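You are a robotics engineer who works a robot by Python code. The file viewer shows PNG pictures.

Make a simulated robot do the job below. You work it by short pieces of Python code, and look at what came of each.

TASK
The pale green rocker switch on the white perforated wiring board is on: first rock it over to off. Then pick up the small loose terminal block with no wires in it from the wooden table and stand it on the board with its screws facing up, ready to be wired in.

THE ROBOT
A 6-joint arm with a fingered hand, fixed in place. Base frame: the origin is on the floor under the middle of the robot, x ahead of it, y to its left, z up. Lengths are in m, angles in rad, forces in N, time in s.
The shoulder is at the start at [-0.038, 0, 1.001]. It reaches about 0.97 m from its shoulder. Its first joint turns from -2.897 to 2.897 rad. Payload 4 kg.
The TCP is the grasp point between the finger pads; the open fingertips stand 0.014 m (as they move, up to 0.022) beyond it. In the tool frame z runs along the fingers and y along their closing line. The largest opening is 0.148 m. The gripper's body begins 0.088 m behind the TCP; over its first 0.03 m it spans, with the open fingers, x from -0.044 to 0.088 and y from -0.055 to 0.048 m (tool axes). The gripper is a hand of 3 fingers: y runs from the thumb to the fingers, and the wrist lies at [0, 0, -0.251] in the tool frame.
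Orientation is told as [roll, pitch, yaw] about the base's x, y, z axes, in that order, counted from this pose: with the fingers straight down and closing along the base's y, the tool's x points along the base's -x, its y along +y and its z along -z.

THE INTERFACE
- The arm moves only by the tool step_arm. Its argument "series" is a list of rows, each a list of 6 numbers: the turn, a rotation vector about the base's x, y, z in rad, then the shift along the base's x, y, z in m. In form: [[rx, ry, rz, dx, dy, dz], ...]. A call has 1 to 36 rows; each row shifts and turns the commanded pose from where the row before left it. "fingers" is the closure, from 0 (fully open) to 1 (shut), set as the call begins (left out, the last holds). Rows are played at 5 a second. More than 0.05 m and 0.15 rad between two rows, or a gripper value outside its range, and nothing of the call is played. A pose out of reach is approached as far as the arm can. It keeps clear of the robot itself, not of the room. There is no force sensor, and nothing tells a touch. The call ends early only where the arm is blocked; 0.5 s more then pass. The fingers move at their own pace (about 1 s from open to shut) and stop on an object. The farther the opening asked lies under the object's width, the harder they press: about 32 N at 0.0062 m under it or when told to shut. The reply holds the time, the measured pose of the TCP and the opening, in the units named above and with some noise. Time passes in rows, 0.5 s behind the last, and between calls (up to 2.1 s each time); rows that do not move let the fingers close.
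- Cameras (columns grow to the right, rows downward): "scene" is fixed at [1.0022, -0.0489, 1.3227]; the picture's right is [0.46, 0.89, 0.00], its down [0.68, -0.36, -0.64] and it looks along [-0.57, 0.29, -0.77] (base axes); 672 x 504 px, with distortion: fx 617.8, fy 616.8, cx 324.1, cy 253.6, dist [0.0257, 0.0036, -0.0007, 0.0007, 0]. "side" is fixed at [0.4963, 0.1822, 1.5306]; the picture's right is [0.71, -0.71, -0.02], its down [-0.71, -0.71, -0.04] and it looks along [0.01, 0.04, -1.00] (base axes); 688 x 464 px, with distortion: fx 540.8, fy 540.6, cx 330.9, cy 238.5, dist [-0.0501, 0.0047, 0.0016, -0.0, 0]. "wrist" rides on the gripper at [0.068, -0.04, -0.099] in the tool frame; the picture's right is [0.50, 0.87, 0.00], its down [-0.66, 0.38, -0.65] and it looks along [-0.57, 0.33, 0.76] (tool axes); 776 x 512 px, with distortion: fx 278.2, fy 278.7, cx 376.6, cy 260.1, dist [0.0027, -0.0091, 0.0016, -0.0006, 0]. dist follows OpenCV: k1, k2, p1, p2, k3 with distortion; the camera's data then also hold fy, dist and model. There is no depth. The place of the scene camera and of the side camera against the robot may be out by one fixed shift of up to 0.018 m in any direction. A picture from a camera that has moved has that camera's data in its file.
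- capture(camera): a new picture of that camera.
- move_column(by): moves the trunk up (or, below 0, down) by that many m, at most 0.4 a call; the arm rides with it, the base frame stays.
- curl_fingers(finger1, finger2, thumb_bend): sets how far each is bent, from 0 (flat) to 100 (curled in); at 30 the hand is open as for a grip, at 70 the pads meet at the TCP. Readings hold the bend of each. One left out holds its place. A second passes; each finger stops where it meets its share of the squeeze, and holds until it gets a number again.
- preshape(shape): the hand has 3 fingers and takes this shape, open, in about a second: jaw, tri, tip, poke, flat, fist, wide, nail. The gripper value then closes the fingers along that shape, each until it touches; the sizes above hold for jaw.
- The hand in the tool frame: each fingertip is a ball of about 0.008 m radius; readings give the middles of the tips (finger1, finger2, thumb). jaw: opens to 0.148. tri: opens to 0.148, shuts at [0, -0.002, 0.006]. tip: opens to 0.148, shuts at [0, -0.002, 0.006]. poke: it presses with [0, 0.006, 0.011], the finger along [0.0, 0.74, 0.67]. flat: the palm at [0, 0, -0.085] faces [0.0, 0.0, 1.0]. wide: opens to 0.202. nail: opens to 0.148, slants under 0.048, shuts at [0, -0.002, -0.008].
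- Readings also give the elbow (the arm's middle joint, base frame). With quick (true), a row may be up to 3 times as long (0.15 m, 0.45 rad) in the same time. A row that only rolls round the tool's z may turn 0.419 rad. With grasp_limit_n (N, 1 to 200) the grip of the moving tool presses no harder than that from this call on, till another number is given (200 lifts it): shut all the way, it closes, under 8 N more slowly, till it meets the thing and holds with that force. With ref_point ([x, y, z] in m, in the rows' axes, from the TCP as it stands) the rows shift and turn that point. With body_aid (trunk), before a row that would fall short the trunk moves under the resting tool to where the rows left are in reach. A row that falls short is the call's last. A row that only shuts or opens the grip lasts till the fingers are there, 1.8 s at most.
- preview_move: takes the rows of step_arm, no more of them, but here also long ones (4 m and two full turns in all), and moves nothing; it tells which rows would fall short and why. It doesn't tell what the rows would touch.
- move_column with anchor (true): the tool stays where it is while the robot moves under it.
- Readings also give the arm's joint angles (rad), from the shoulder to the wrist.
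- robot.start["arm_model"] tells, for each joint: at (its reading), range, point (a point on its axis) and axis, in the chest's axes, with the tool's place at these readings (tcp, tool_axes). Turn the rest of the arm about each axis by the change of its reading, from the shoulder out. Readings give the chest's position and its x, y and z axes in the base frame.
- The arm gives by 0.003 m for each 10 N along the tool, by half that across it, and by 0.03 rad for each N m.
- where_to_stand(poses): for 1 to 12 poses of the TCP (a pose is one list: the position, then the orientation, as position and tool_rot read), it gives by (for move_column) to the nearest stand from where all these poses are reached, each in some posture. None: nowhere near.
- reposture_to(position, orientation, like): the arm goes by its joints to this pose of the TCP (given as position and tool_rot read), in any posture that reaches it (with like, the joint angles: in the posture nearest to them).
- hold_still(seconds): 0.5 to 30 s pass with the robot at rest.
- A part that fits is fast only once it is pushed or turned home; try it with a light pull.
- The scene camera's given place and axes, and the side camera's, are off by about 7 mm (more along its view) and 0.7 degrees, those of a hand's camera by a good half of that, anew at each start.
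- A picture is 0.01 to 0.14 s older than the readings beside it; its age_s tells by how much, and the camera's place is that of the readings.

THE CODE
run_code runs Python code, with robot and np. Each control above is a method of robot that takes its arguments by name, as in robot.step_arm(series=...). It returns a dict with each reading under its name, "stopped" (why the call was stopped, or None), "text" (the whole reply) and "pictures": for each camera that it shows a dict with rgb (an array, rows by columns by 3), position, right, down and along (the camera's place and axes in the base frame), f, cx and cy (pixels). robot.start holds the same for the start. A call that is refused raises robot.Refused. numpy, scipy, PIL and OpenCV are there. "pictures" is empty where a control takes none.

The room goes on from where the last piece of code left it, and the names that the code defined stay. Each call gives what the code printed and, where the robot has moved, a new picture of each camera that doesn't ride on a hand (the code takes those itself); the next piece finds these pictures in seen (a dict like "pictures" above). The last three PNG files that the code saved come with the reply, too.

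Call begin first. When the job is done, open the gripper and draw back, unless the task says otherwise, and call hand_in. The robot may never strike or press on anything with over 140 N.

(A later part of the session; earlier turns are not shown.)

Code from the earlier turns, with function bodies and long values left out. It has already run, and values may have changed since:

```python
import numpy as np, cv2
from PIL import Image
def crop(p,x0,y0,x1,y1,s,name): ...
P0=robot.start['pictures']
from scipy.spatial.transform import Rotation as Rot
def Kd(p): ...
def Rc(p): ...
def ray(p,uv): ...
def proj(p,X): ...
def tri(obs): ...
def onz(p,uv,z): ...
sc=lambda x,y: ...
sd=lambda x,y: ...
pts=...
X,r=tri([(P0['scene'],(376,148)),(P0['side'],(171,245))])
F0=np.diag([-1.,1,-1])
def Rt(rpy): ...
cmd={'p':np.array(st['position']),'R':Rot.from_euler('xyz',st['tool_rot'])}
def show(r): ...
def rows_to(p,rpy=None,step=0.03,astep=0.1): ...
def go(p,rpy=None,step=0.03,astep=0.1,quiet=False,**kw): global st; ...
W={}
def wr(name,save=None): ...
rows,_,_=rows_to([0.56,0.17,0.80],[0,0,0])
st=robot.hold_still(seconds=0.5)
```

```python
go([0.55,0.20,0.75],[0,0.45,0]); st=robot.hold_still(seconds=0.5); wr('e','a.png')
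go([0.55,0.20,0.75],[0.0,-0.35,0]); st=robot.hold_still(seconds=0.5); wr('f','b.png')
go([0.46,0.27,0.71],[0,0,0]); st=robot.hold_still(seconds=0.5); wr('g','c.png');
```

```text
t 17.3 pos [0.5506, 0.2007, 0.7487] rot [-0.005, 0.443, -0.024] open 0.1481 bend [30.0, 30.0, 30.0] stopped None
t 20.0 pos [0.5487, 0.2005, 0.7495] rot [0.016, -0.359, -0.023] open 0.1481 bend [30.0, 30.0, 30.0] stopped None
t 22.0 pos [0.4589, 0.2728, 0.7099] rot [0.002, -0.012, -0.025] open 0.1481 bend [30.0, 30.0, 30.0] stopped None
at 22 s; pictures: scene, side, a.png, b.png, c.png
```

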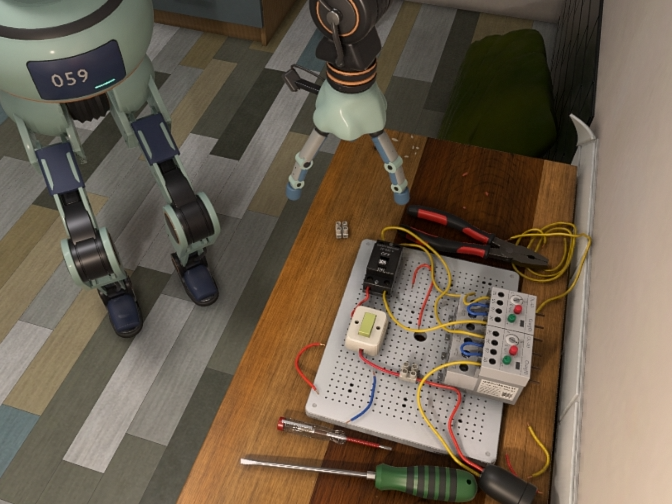

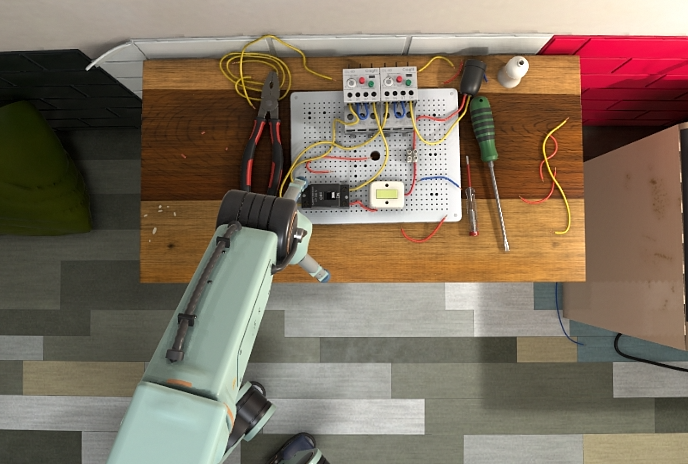

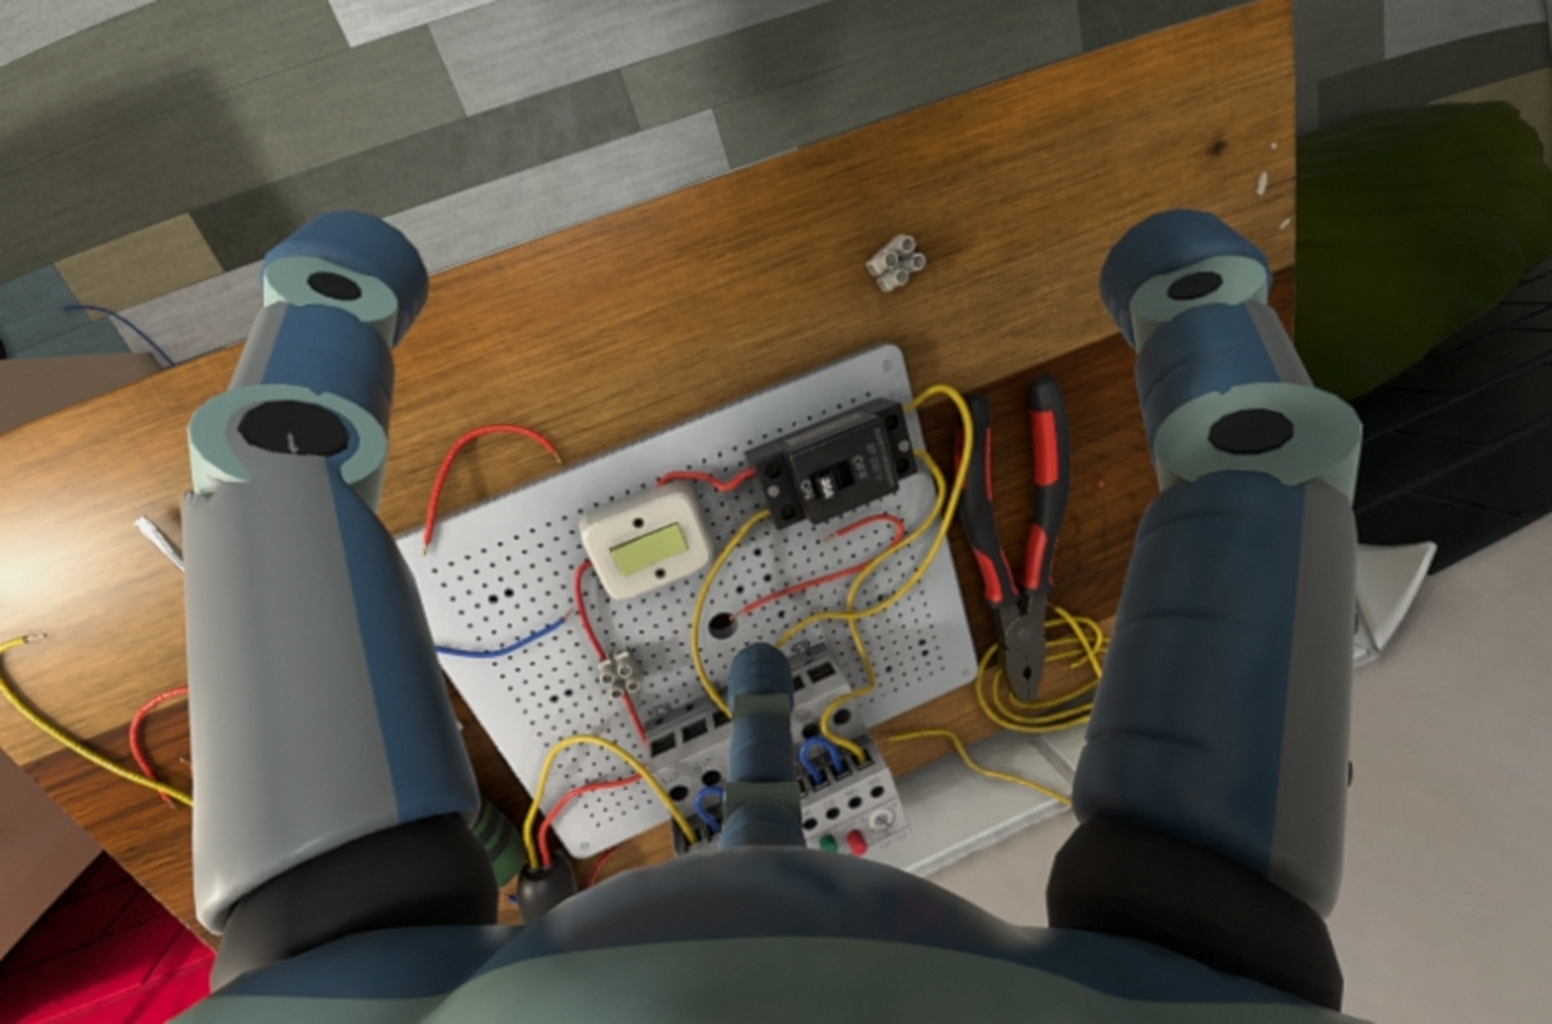

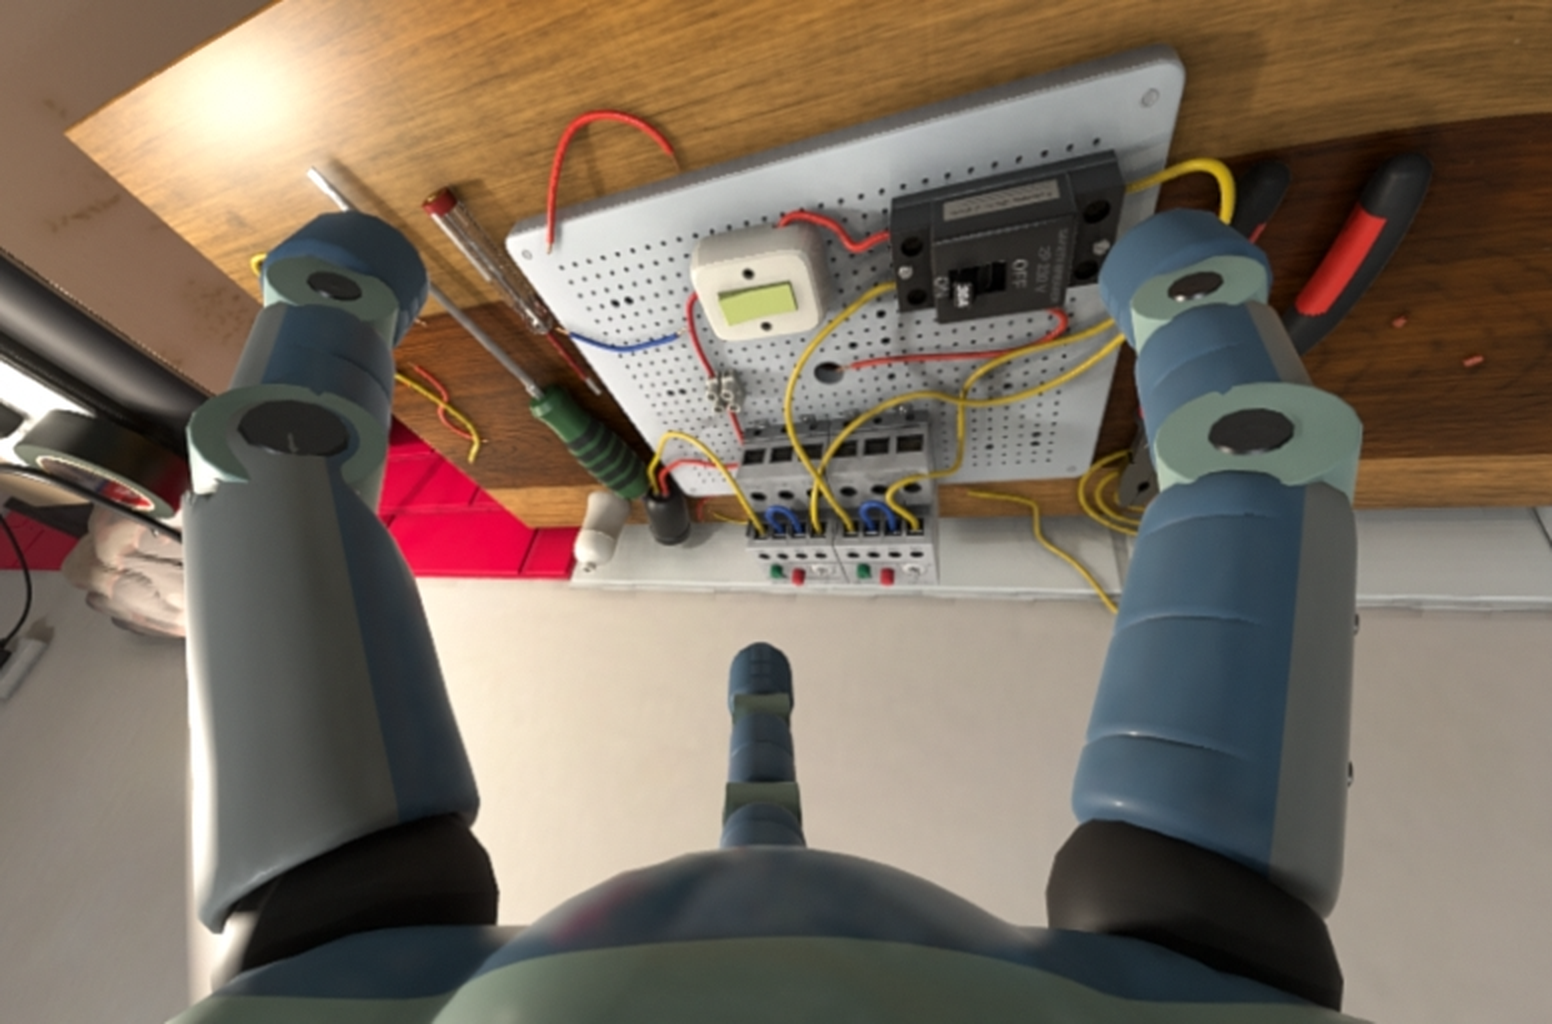

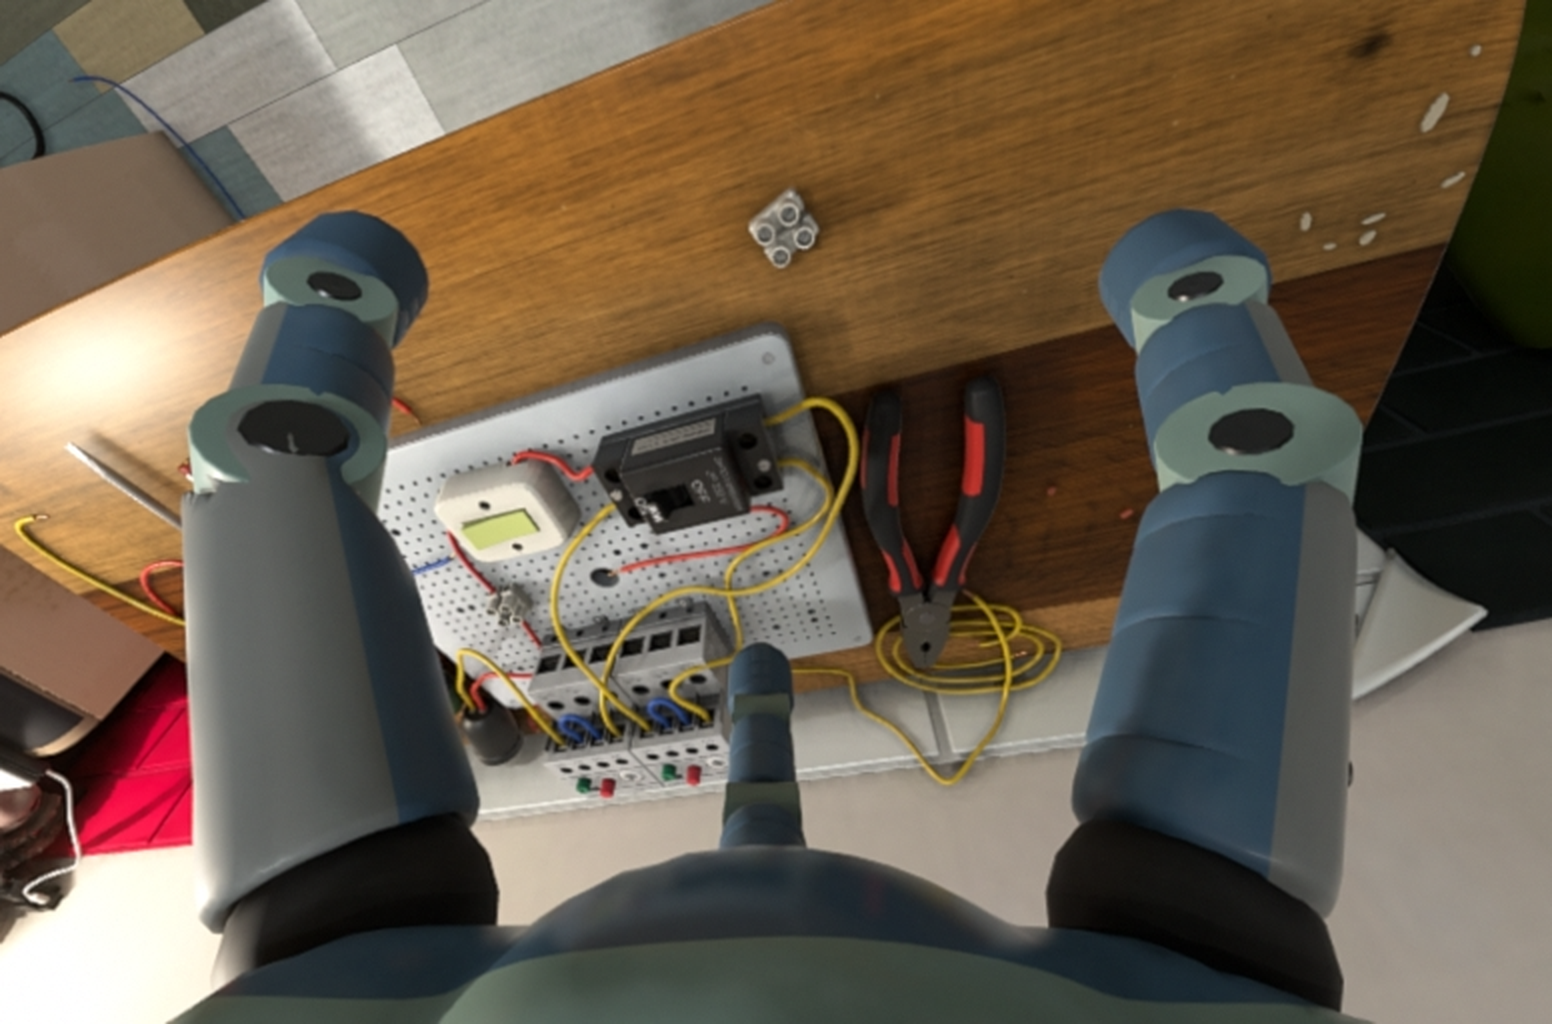

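```python
from scipy.optimize import least_squares
O={
'a':dict(hole=(813,450),s1=(756,357),s2=(768,402),cFL=(1026,226),cFR=(559,360),cBL=(1018,522),cBR=(680,586),hA1=(631,401),hA2=(643,397),hB1=(672,484),hB2=(683,481),
   k1=(1085,87),k2=(1093,109),k3=(1068,127),k4=(1063,105)),
'b':dict(hole=(843,437),s1=(765,292),s2=(782,365),cFL=(1196,76),cFR=(472,303),cBL=(1115,537),cBR=(665,621),hA1=(583,365),hA2=(601,359),hB1=(646,485),hB2=(661,481),h1=(907,354),h2=(911,388),h3=(873,398),
   rA=(817,301),rB=(824,336),rC=(726,329),rD=(737,364)),
'c':dict(hole=(500,307),s1=(603,174),s2=(545,218),cFL=(833,422),cBL=(548,566),cBR=(75,173),hB1=(286,74),hB2=(308,98),h1=(606,333),h2=(580,350),h3=(553,322),knot=(1017,609),
   rA=(617,232),rB=(589,251),rC=(553,143),rD=(525,165)),
'd':dict(hole=(997,347),s1=(825,400),s2=(886,401),cFR=(774,548),cBR=(1103,548),hA1=(836,511),hA2=(837,499),hB1=(950,511),hB2=(953,500),h1=(940,273),h2=(979,273),h3=(969,312),
   rA=(845,367),rB=(876,367),rC=(838,436),rD=(866,436)),
'e':dict(hole=(723,625),s1=(638,522),s2=(660,573),cFL=(886,365),cBL=(964,671),cBR=(584,846),hA1=(493,599),hA2=(509,592),hB1=(554,698),hB2=(568,692),h1=(757,552),h2=(767,578),knot=(1216,147),
   k1=(907,243),k2=(918,262),k3=(900,277),k4=(890,258),rA=(677,524),rB=(687,549),rC=(612,552),rD=(624,577)),
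'f':dict(hole=(829,372),s1=(748,273),s2=(766,326),cFL=(1150,97),cFR=(527,254),cBL=(1071,468),hA1=(615,303),hA2=(628,300),hB1=(671,393),hB2=(682,391),rA=(790,284),rB=(796,310),rC=(720,301),rD=(728,325)),
'g':dict(hole=(604,577),s1=(484,505),s2=(517,546),cFL=(768,358),cBL=(858,637),knot=(1371,43),k1=(789,214),k2=(805,237),k3=(780,256),k4=(765,233),rA=(524,510),rB=(539,531),rC=(462,529),rD=(480,550)),
}
def refine(p,uv,r=3):
    g=p['rgb'].astype(float).mean(2); u,v=uv
    for _ in range(3):
        x0,y0=int(round(u)),int(round(v)); pa=g[y0-r:y0+r+1,x0-r:x0+r+1]
        yy,xx=np.mgrid[y0-r:y0+r+1,x0-r:x0+r+1]
        w=np.clip((np.percentile(pa,75)+pa.min())/2-pa+10,0,None)*(((xx-u)**2+(yy-v)**2)<=(r+.3)**2)
        u,v=(w*xx).sum()/w.sum(),(w*yy).sum()/w.sum()
    return (u,v)
obs=[]
for n,d in O.items():
    for k,uv in d.items():
        q=(uv[0]/2-.5+.25,uv[1]/2-.5+.25)
        if k in('s1','s2','hA1','hA2','hB1','hB2','h1','h2','h3'):
            q2=refine(W[n],q,3 if k[0]=='s' else 2)
            if np.hypot(q2[0]-q[0],q2[1]-q[1])<1.2: q=q2
        obs.append((n,k,q))
names=sorted({k for _,k,_ in obs}); views=sorted(O)
def corr(p,x,dv=None):
    R=Rc(p); q=dict(p); q['position']=np.array(p['position'])+R@x[:3]; R2=R@Rot.from_rotvec(x[3:6]).as_matrix()
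    if dv is not None:
        q['position']=q['position']+dv[:3]; R2=Rot.from_rotvec(dv[3:]).as_matrix()@R2
    q['right'],q['down'],q['along']=R2.T; return q
def BA(obs):
    names=sorted({k for _,k,_ in obs}); views=sorted({n for n,_,_ in obs})
    X0=np.array([tri([(W[n],q) for n,kk,q in obs if kk==k])[0] for k in names])
    nv=len(views)
    def res(z):
        x=z[:6];dv=z[6:6+6*nv].reshape(-1,6);X=z[6+6*nv:].reshape(-1,3);out=[]
        for i,n in enumerate(views):
            c=corr(W[n],x,dv[i]); oo=[(k,q) for m,k,q in obs if m==n]
            out.append(((proj(c,X[[names.index(k) for k,_ in oo]])-np.array([q for _,q in oo]))/0.4).ravel())
        out+= [x[:3]/0.004,x[3:]/0.008,(dv[:,:3]/0.0004).ravel(),(dv[:,3:]/0.0015).ravel()]
        return np.concatenate(out)
    s=least_squares(res,np.r_[np.zeros(6+6*nv),X0.ravel()],loss='soft_l1',x_scale=0.001)
    z=s.x; cov=np.linalg.inv(s.jac.T@s.jac); sd_=np.sqrt(np.diag(cov))
    print('mount',z[:6].round(4),'sd',sd_[:6].round(4),'rms',np.sqrt(np.mean(s.fun[:2*len(obs)]**2))*0.4)
    print(z[6:6+6*nv].reshape(-1,6).round(4))
    X=dict(zip(names,z[6+6*nv:].reshape(-1,3)))
    for i,k in enumerate(names): print(k,X[k].round(4),sd_[6+6*nv+3*i:][:3].round(4))
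    return z[:6],X,dict(zip(views,z[6:6+6*nv].reshape(-1,6)))
MX,PX,DV=BA(obs)
```

```text
mount [-0.001   0.0055  0.0009 -0.0023 -0.0061  0.0039] sd [0.0006 0.0008 0.001  0.0021 0.0026 0.0029] rms 0.25142188582032615
[[-0.0001  0.0001  0.      0.0001  0.0003  0.0008]
 [-0.0002  0.0005 -0.0003  0.0002  0.0009  0.0004]
 [ 0.0004  0.0001  0.0001  0.0002 -0.0017 -0.0003]
 [ 0.0002 -0.0004  0.0001 -0.0023 -0.0008 -0.0011]
 [ 0.      0.0002  0.      0.002  -0.0002  0.0001]
 [-0.     -0.0003 -0.0001 -0.0002  0.0003 -0.0009]
 [-0.0003 -0.0002 -0.     -0.0002  0.0008 -0.0002]]
cBL [0.6408 0.4508 0.5739] [0.0012 0.0016 0.0018]
cBR [0.8395 0.2554 0.5751] [0.0022 0.0013 0.0022]
cFL [0.4883 0.2939 0.5747] [0.0007 0.0007 0.0014]
cFR [0.687  0.0999 0.575 ] [0.0012 0.001  0.0019]
h1 [0.614  0.2737 0.5745] [0.0007 0.0007 0.0017]
h2 [0.6264 0.2864 0.5746] [0.0007 0.0008 0.0017]
h3 [0.6392 0.2741 0.5743] [0.0008 0.0008 0.0017]
hA1 [0.691  0.1491 0.5742] [0.0011 0.0008 0.0019]
hA2 [0.6848 0.1553 0.574 ] [0.0011 0.0008 0.0019]
hB1 [0.7407 0.2    0.5741] [0.0013 0.0009 0.0019]
hB2 [0.7341 0.2063 0.5744] [0.0012 0.0009 0.0019]
hole [0.6644 0.2745 0.5741] [0.0009 0.0008 0.0017]
k1 [0.4325 0.2715 0.5788] [0.0008 0.0008 0.0016]
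k2 [0.4366 0.2814 0.5782] [0.0007 0.0008 0.0015]
k3 [0.4474 0.2764 0.578 ] [0.0007 0.0008 0.0015]
k4 [0.4426 0.2669 0.579 ] [0.0007 0.0008 0.0015]
knot [0.2896 0.4252 0.5601] [0.0018 0.0021 0.0024]
rA [0.6087 0.2191 0.5984] [0.0006 0.0006 0.0014]
rB [0.6191 0.2292 0.5984] [0.0007 0.0006 0.0014]
rC [0.6336 0.1942 0.6016] [0.0007 0.0006 0.0014]
rD [0.6439 0.2042 0.6017] [0.0008 0.0007 0.0015]
s1 [0.616  0.2006 0.5967] [0.0006 0.0006 0.0014]
s2 [0.6374 0.2216 0.5968] [0.0007 0.0006 0.0014]
at 22 s; pictures: none, as the robot has not moved
```

```python
def WC(n): return corr(W[n],MX,DV.get(n))
# refit fixed cameras to the wrist-derived points
fx={'scene':dict(hole=sc(521,547),s1=sc(267,488),s2=sc(352,512),cFL=sc(312,175),cFR=sc(98,821),cBL=sc(888,304),cBR=sc(791,1016),hA1=sc(239,764),hA2=sc(246,740),hB1=sc(456,822),hB2=sc(461,798),h1=sc(441,437),h2=sc(491,449),h3=sc(481,490),knot=(376,147.5)),
'side':dict(hole=sd(576,479),s1=sd(634,713),s2=sd(634,626),cFL=sd(189,792),cFR=sd(978,776),cBL=sd(180,187),cBR=sd(958,167),hA1=sd(884,672),hA2=sd(858,672),hB1=sd(877,472),hB2=sd(851,473),h1=sd(478,580),h2=sd(477,530),h3=sd(527,529),knot=(170.5,245))}
FXC={}
for c,d in fx.items():
    def res(x): return np.r_[((proj(corr(P0[c],x),np.array([PX[k] for k in d]))-np.array(list(d.values())))/0.5).ravel(),x[:3]/0.02,x[3:]/0.012]
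    s=least_squares(res,np.zeros(6),x_scale=0.001,loss='soft_l1'); FXC[c]=s.x
    print(c,s.x.round(4),(corr(P0[c],s.x)['position']-P0[c]['position']).round(4),np.sqrt(np.mean(s.fun[:-6]**2))*.5)
def tips(s): return np.array(s['position'])+np.array(s['fingertips'])@Rt(s['tool_rot']).T
def overlay(p,X,rad,s=2,box=None,name='a.png',extra=None):
    im=p['rgb']; h,w=im.shape[:2]
    x0,y0,x1,y1=box or (0,0,w,h)
    im=np.array(Image.fromarray(im).crop((x0,y0,x1,y1)).resize(((x1-x0)*s,(y1-y0)*s),Image.LANCZOS))
    for x in np.atleast_2d(X):
        u=proj(p,x)[0]; r=rad*p['f']/((x-p['position'])@p['along'])
        c=(int((u[0]-x0+.5)*s),int((u[1]-y0+.5)*s)); cv2.circle(im,c,max(1,int(r*s)),(255,0,255),1); cv2.circle(im,c,1,(255,0,255),-1)
    Image.fromarray(im).save(name)
overlay(corr(seen['scene'],FXC['scene']),tips(st),0.008,5,(260,100,440,260),'a.png')
overlay(corr(seen['side'],FXC['side']),tips(st),0.008,5,(220,150,380,310),'b.png')
overlay(WC('g'),tips(st),0.008,2,None,'c.png')
```

```text
scene [ 0.0036  0.0068  0.0158 -0.0139 -0.0044  0.0038] [-0.0026  0.0054 -0.0165] 0.2686701351508053
side [ 0.007   0.0006  0.0008  0.001  -0.0131  0.0054] [ 0.0045 -0.0053 -0.001 ] 0.18974221611555336
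at 22 s; pictures: a.png, b.png, c.png
```

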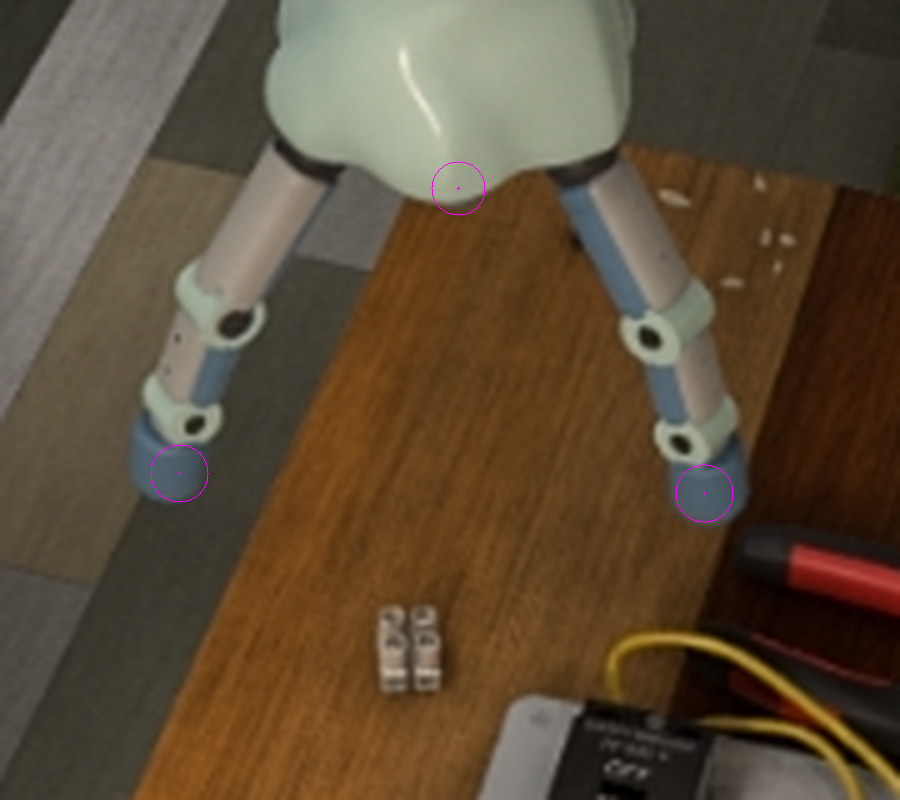

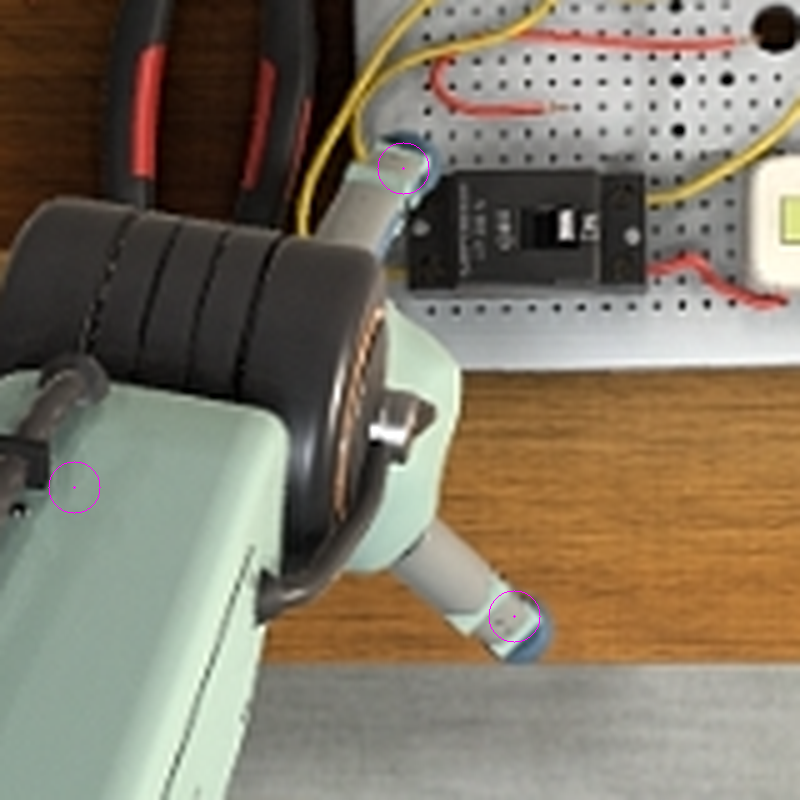

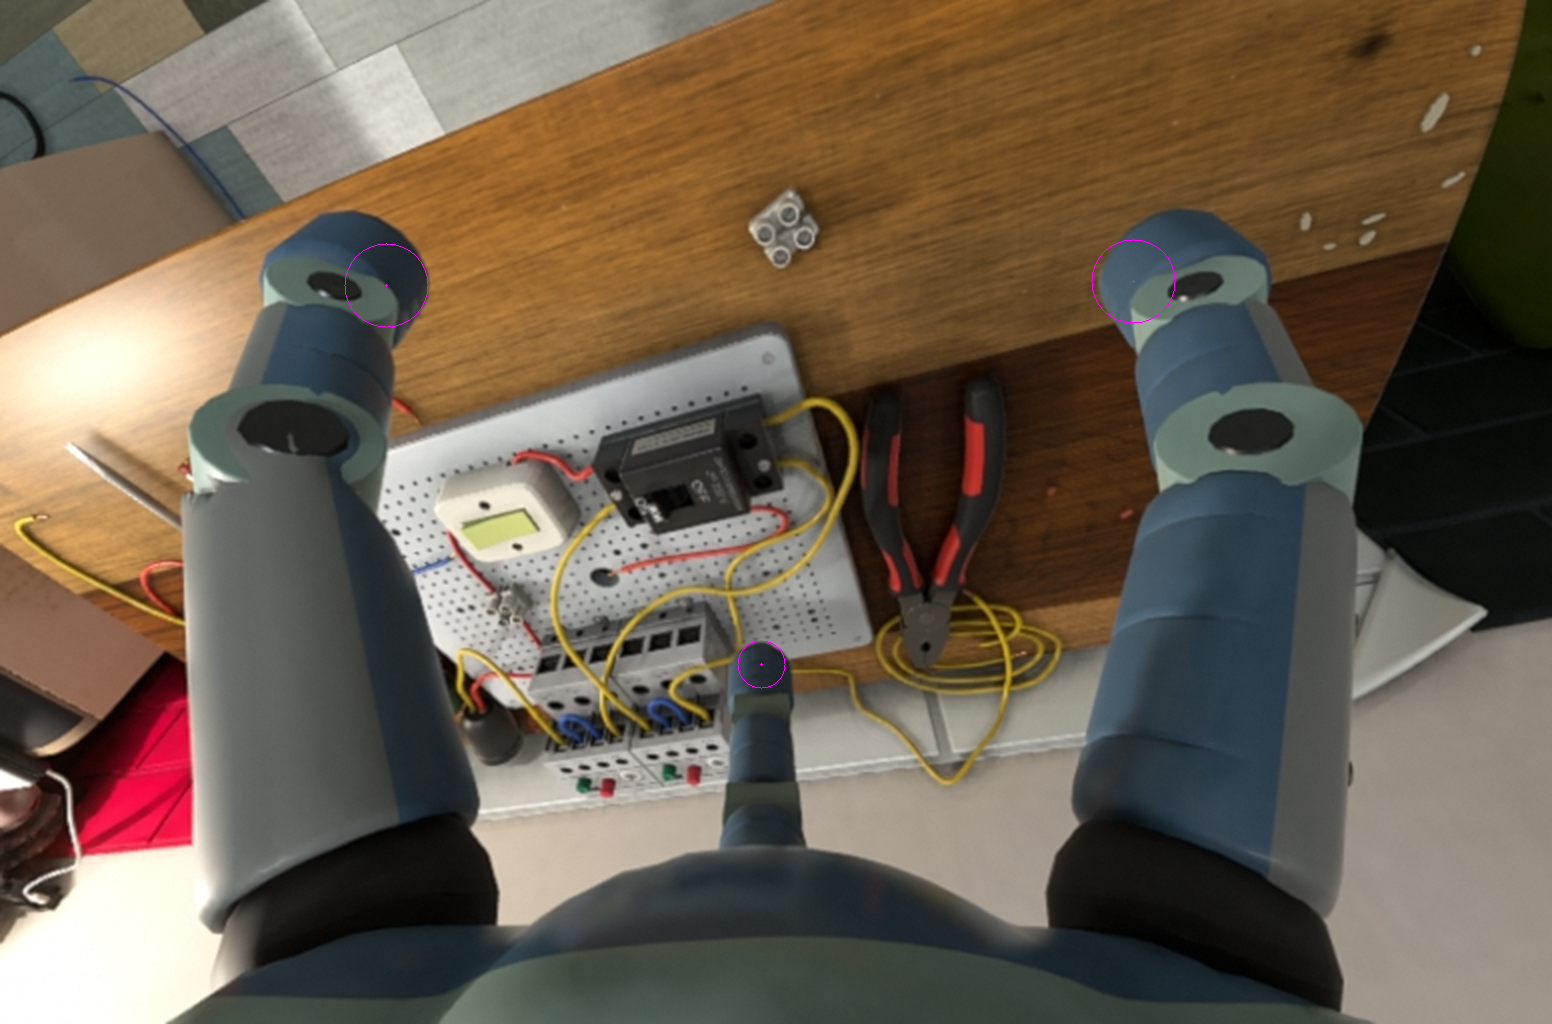

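```python
def sync():
    cmd['p']=np.array(st['position']); cmd['R']=Rot.from_euler('xyz',st['tool_rot'])
sync()
go([0.60,0.20,0.72],[0,0,0])
st=robot.preshape(shape='poke'); print(st['text'])
st=robot.hold_still(seconds=0.5); show(st)
wr('h'); overlay(WC('h'),tips(st),0.008,2,None,'c.png')
p=robot.capture(camera='scene')['pictures']['scene']
overlay(corr(p,FXC['scene']),tips(st),0.008,5,(270,150,450,360),'a.png')
```

```text
t 24.1 pos [0.6017, 0.1988, 0.7208] rot [0.003, 0.01, 0.0] open 0.1481 bend [30.0, 30.0, 30.0] stopped None
time_s: 25.7
position: [0.6016, 0.1988, 0.7207]
tool_rot: [0.003, 0.008, 0.0]
opening: 0.0
shape: poke
bend: [78.0, 78.0, 93.0]
fingertips: [[0.0156, 0.0079, -0.0298], [-0.0162, 0.0088, -0.0313], [-0.0002, 0.0028, 0.0048]]
joint angles: [-0.302, 0.949, 0.0, 0.983, -0.063, 1.026, -1.241]
elbow: [0.3067, 0.0971, 1.1185]
trunk travel left (down, up): [-0.15, 0.167]
chest position: [-0.0671, -0.0006, 1.0037]
chest axes: [[0.9804, 0.0, -0.197], [0.0, 1.0, 0.0], [0.197, 0.0, 0.9804]]
t 26.2 pos [0.6016, 0.1988, 0.7207] rot [0.003, 0.008, 0.0] open 0.0 bend [78.0, 78.0, 90.0] stopped None
at 26 s; pictures: scene, side, c.png, a.png
```

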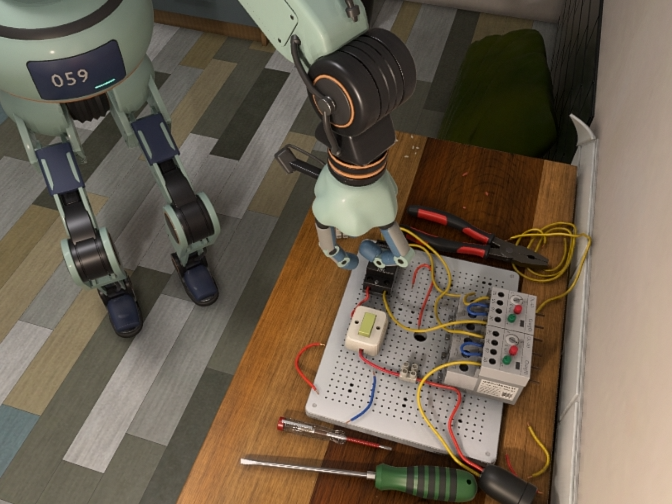

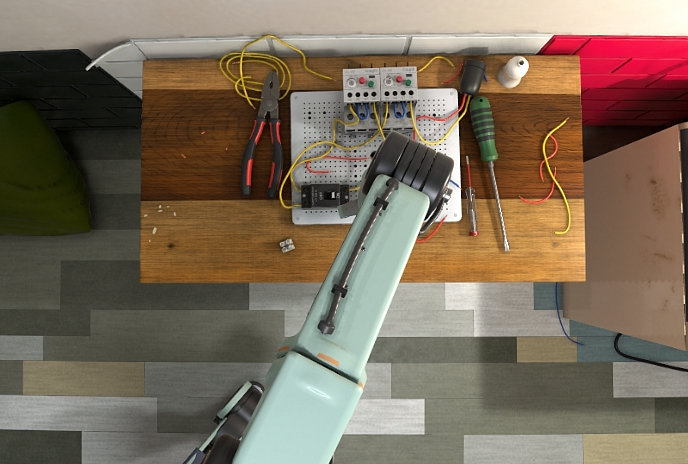

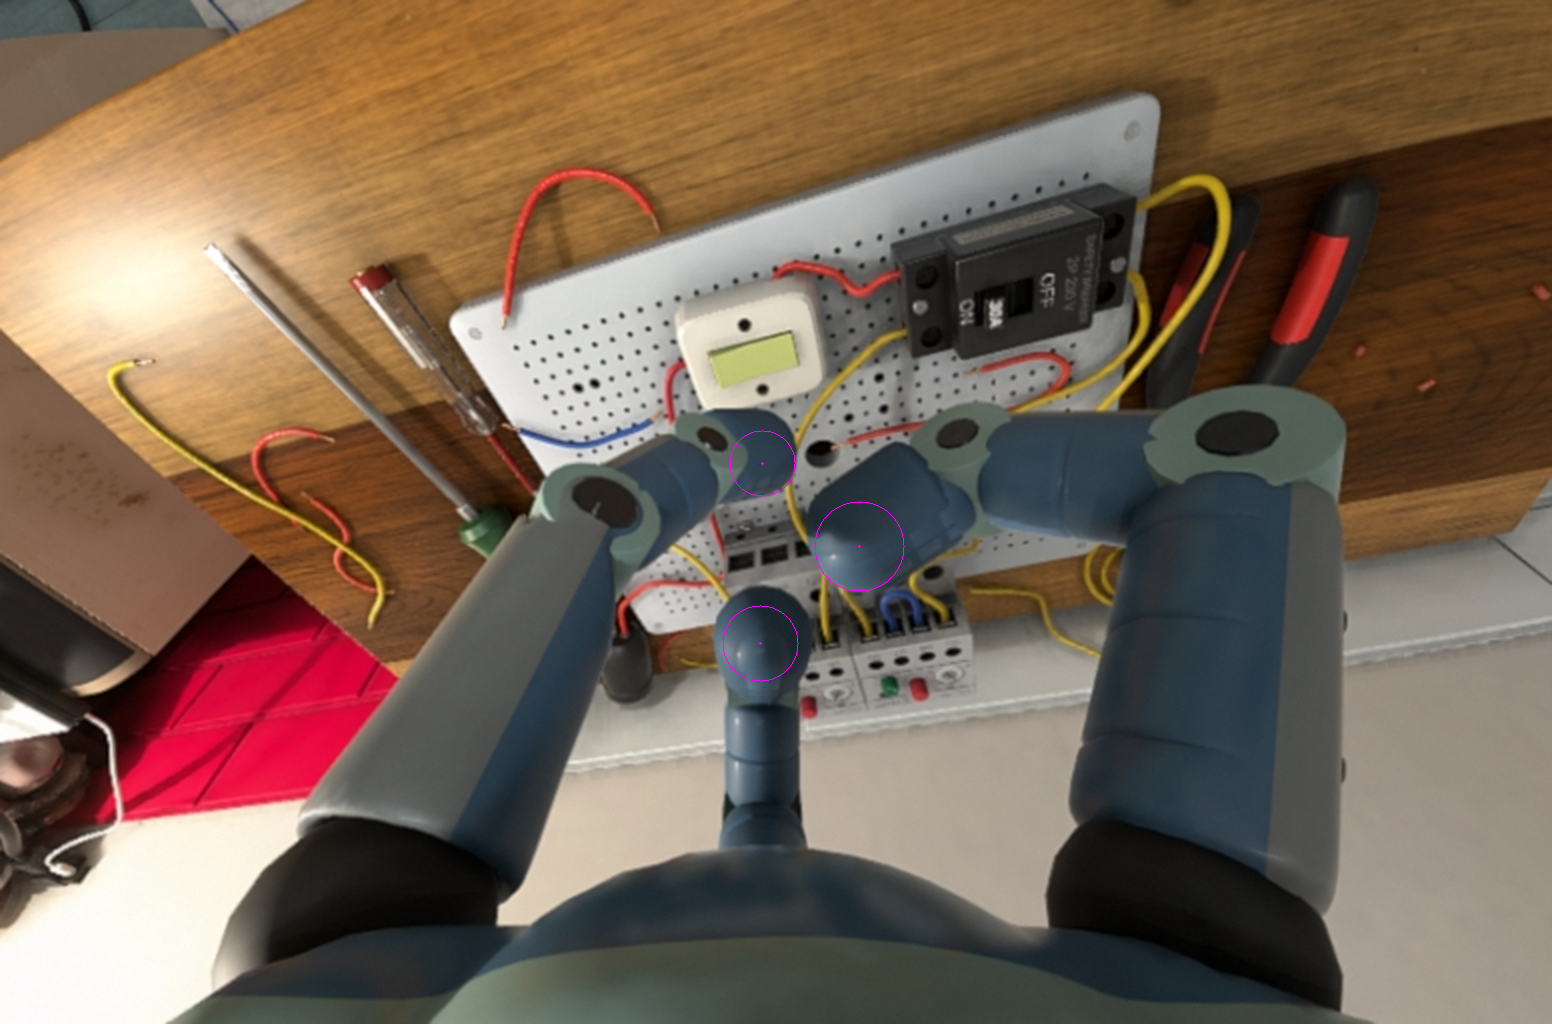

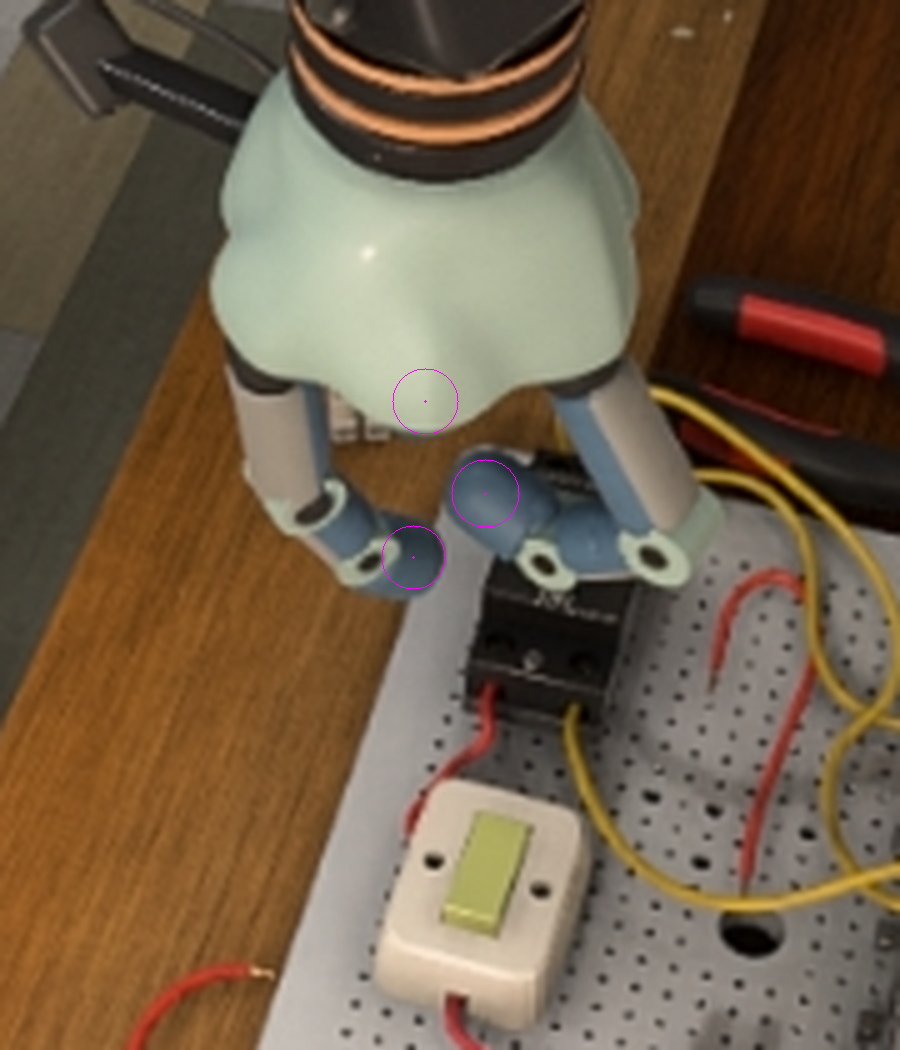

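```python
def ymask(p):
    h=cv2.cvtColor(p['rgb'],cv2.COLOR_RGB2HSV).astype(float)
    return cv2.GaussianBlur(((h[...,0]>20)&(h[...,0]<32)&(h[...,1]>110)&(h[...,2]>110)).astype(np.float32),(0,0),1.0)
from scipy.ndimage import map_coordinates
SC=corr(P0['scene'],FXC['scene']); SD=corr(P0['side'],FXC['side'])
cams=[WC(n) for n in 'abcdefg']+[SC]; ms=[ymask(c) for c in cams]
for q in [(470,648),(520,628),(570,595),(610,555),(632,500),(635,450),(620,390),(600,345),(575,270),(860,420),(800,380),(920,385)]:
    zs=np.arange(0.57,0.68,0.001); X=np.array([onz(SD,sd(*q),z) for z in zs])
    s=sum(map_coordinates(m,proj(c,X)[:,::-1].T,order=1) for c,m in zip(cams,ms))
    i=s.argmax(); print(q,X[i].round(3),s[i].round(1))
h2=lambda x,y:(x/2-.25,y/2-.25)
print('lever',tri([(WC('b'),h2(1046,274)),(WC('c'),h2(712,405)),(WC('d'),h2(887,200))]))
print('ON',tri([(WC('b'),h2(1013,275)),(WC('c'),h2(701,383)),(WC('d'),h2(880,218))]))
print('screw',tri([(WC('b'),h2(959,272)),(WC('c'),h2(688,343)),(WC('d'),h2(865,252))]))
print(st['fingertips'])
```

```text
(470, 648) [0.593 0.257 0.591] 6.9
(520, 628) [0.609 0.249 0.599] 6.6
(570, 595) [0.629 0.245 0.604] 5.6
(610, 555) [0.647 0.244 0.613] 3.8
(632, 500) [0.666 0.252 0.609] 5.1
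(635, 450) [0.678 0.263 0.617] 7.0
(620, 390) [0.687 0.28  0.625] 6.1
(600, 345) [0.692 0.295 0.631] 5.4
(575, 270) [0.703 0.318 0.637] 3.6
(860, 420) [0.743 0.216 0.601] 5.7
(800, 380) [0.735 0.24  0.614] 5.6
(920, 385) [0.77  0.21  0.587] 5.2
lever (array([0.55825738, 0.27315771, 0.62217733]), [0.0005, 0.0006, 0.0007])
ON (array([0.56426371, 0.26823723, 0.61372107]), [0.0002, 0.0002, 0.0001])
screw (array([0.57346723, 0.25644659, 0.6025452 ]), [0.0002, 0.0002, 0.0001])
[[0.0153, 0.0104, -0.0309], [-0.0164, 0.0085, -0.0319], [0.0, -0.0001, 0.0059]]
at 26 s; pictures: none, as the robot has not moved
```

```python
def fine(p,rpy,n=3,tol=0.0004,atol=0.004,**kw):
    global st
    for i in range(n):
        sync(); e=np.array(p)-cmd['p']; a=(Rot.from_euler('xyz',rpy)*cmd['R'].inv()).magnitude()
        if np.linalg.norm(e)<tol and a<atol: break
        rows,_,_=rows_to(p,rpy); st=robot.step_arm(series=rows+[[0]*6],**kw)
        if st['stopped']: print(st['text']); break
    sync(); show(st)
rc=(PX['rA']+PX['rB']+PX['rC']+PX['rD'])/4; ru=(PX['rC']+PX['rD']-PX['rA']-PX['rB']); ru/=np.linalg.norm(ru)
pp=rc+0.0125*ru; print(rc,ru,pp)
YS=0.785
sync(); go([pp[0],pp[1],0.68],[0,0,YS])
fine([pp[0],pp[1],0.68],[0,0,YS])
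go([pp[0],pp[1],0.635],step=0.012)
fine([pp[0],pp[1],0.635],[0,0,YS])
print(st['fingertips'],tips(st)[2])
wr('i'); overlay(WC('i'),np.vstack([pp]+[PX[k] for k in('rA','rB','rC','rD','s1','s2')]),0.001,6,(280,150,480,330),'c.png')
p=robot.capture(camera='scene')['pictures']['scene']
overlay(corr(p,FXC['scene']),tips(st),0.008,6,(300,220,450,370),'a.png')
```

```text
[0.62632162 0.21168653 0.60003629] [ 0.70259361 -0.70556251  0.09243247] [0.63510404 0.202867   0.60119169]
t 28.2 pos [0.6343, 0.2024, 0.6777] rot [0.003, -0.005, 0.785] open 0.0 bend [78.0, 78.0, 90.0] stopped None
t 29.7 pos [0.6339, 0.2022, 0.6785] rot [0.003, -0.004, 0.785] open 0.0 bend [78.0, 78.0, 90.0] stopped None
t 31.0 pos [0.6341, 0.2031, 0.6366] rot [0.003, -0.004, 0.785] open 0.0 bend [78.0, 78.0, 90.0] stopped None
t 32.7 pos [0.6376, 0.2038, 0.6339] rot [0.0, 0.005, 0.783] open 0.0 bend [78.0, 78.0, 90.0] stopped None
[[0.0153, 0.0104, -0.0309], [-0.0164, 0.0085, -0.0319], [0.0, -0.0001, 0.0059]] [0.63764963 0.20370831 0.62800007]
at 33 s; pictures: scene, side, c.png, a.png
```

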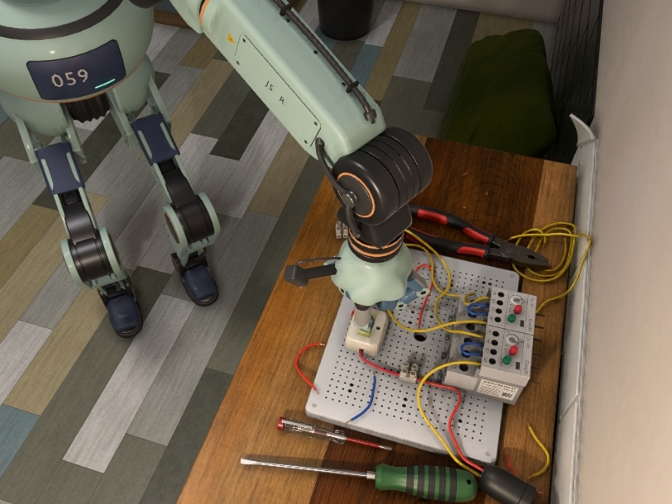

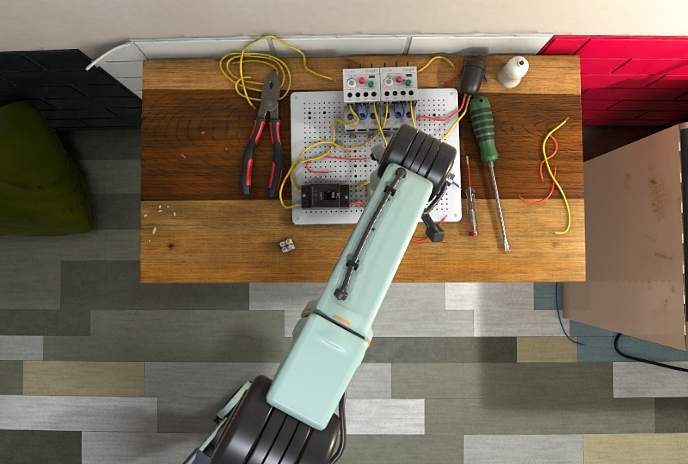

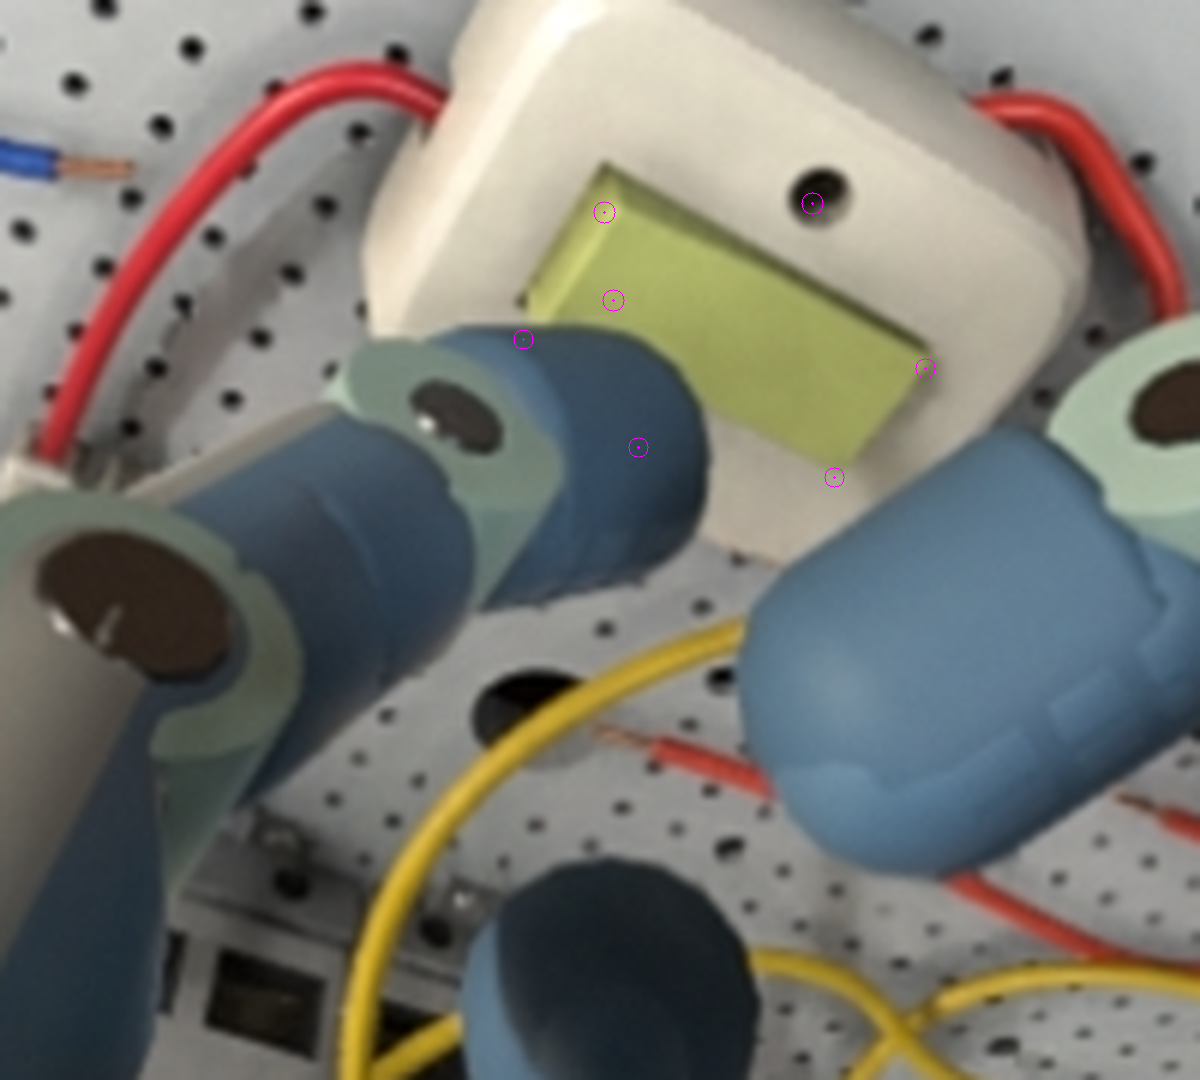

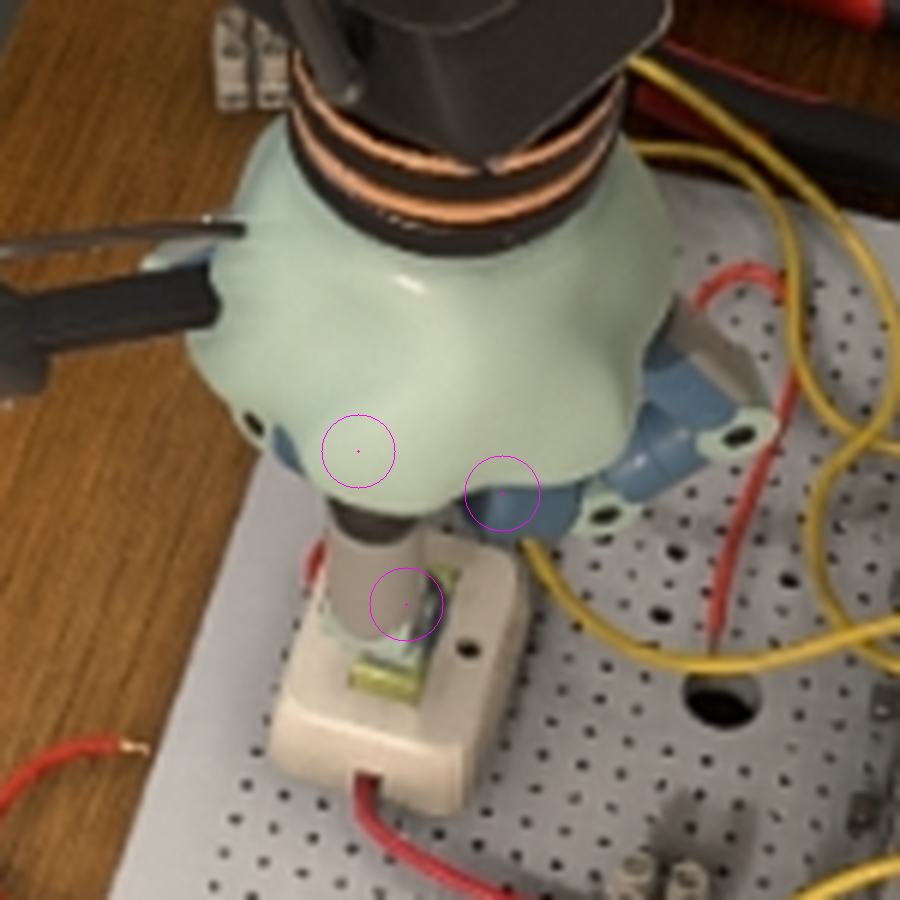

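```python
def step(d,n=1,rv=(0,0,0),pad=0,**kw):
    global st
    st=robot.step_arm(series=[[float(x)/n for x in list(rv)+list(d)]]*n+[[0]*6]*pad,**kw); show(st)
    if st['stopped']: print(st['text'])
    sync(); return st
step([-0.0012,-0.0004,-0.008],4); print(tips(st)[2])
e=pp-tips(st)[2]
step([e[0]*0.4,e[1]*0.4,0.6185-st['position'][2]],4); print(tips(st)[2],pp)
wr('j'); overlay(WC('j'),np.vstack([pp]+[PX[k] for k in('rA','rB','rC','rD','s1','s2')]),0.001,6,(280,150,480,330),'c.png')
```

```text
t 33.9 pos [0.6365, 0.2037, 0.6256] rot [-0.002, 0.005, 0.783] open 0.0 bend [78.0, 78.0, 90.0] stopped None
[0.63655796 0.20359995 0.61970029]
t 34.9 pos [0.6338, 0.2029, 0.6184] rot [0.0, 0.005, 0.783] open 0.0 bend [78.0, 78.0, 90.0] stopped None
[0.63384963 0.20280831 0.61250007] [0.63510404 0.202867   0.60119169]
at 35 s; pictures: scene, side, c.png
```

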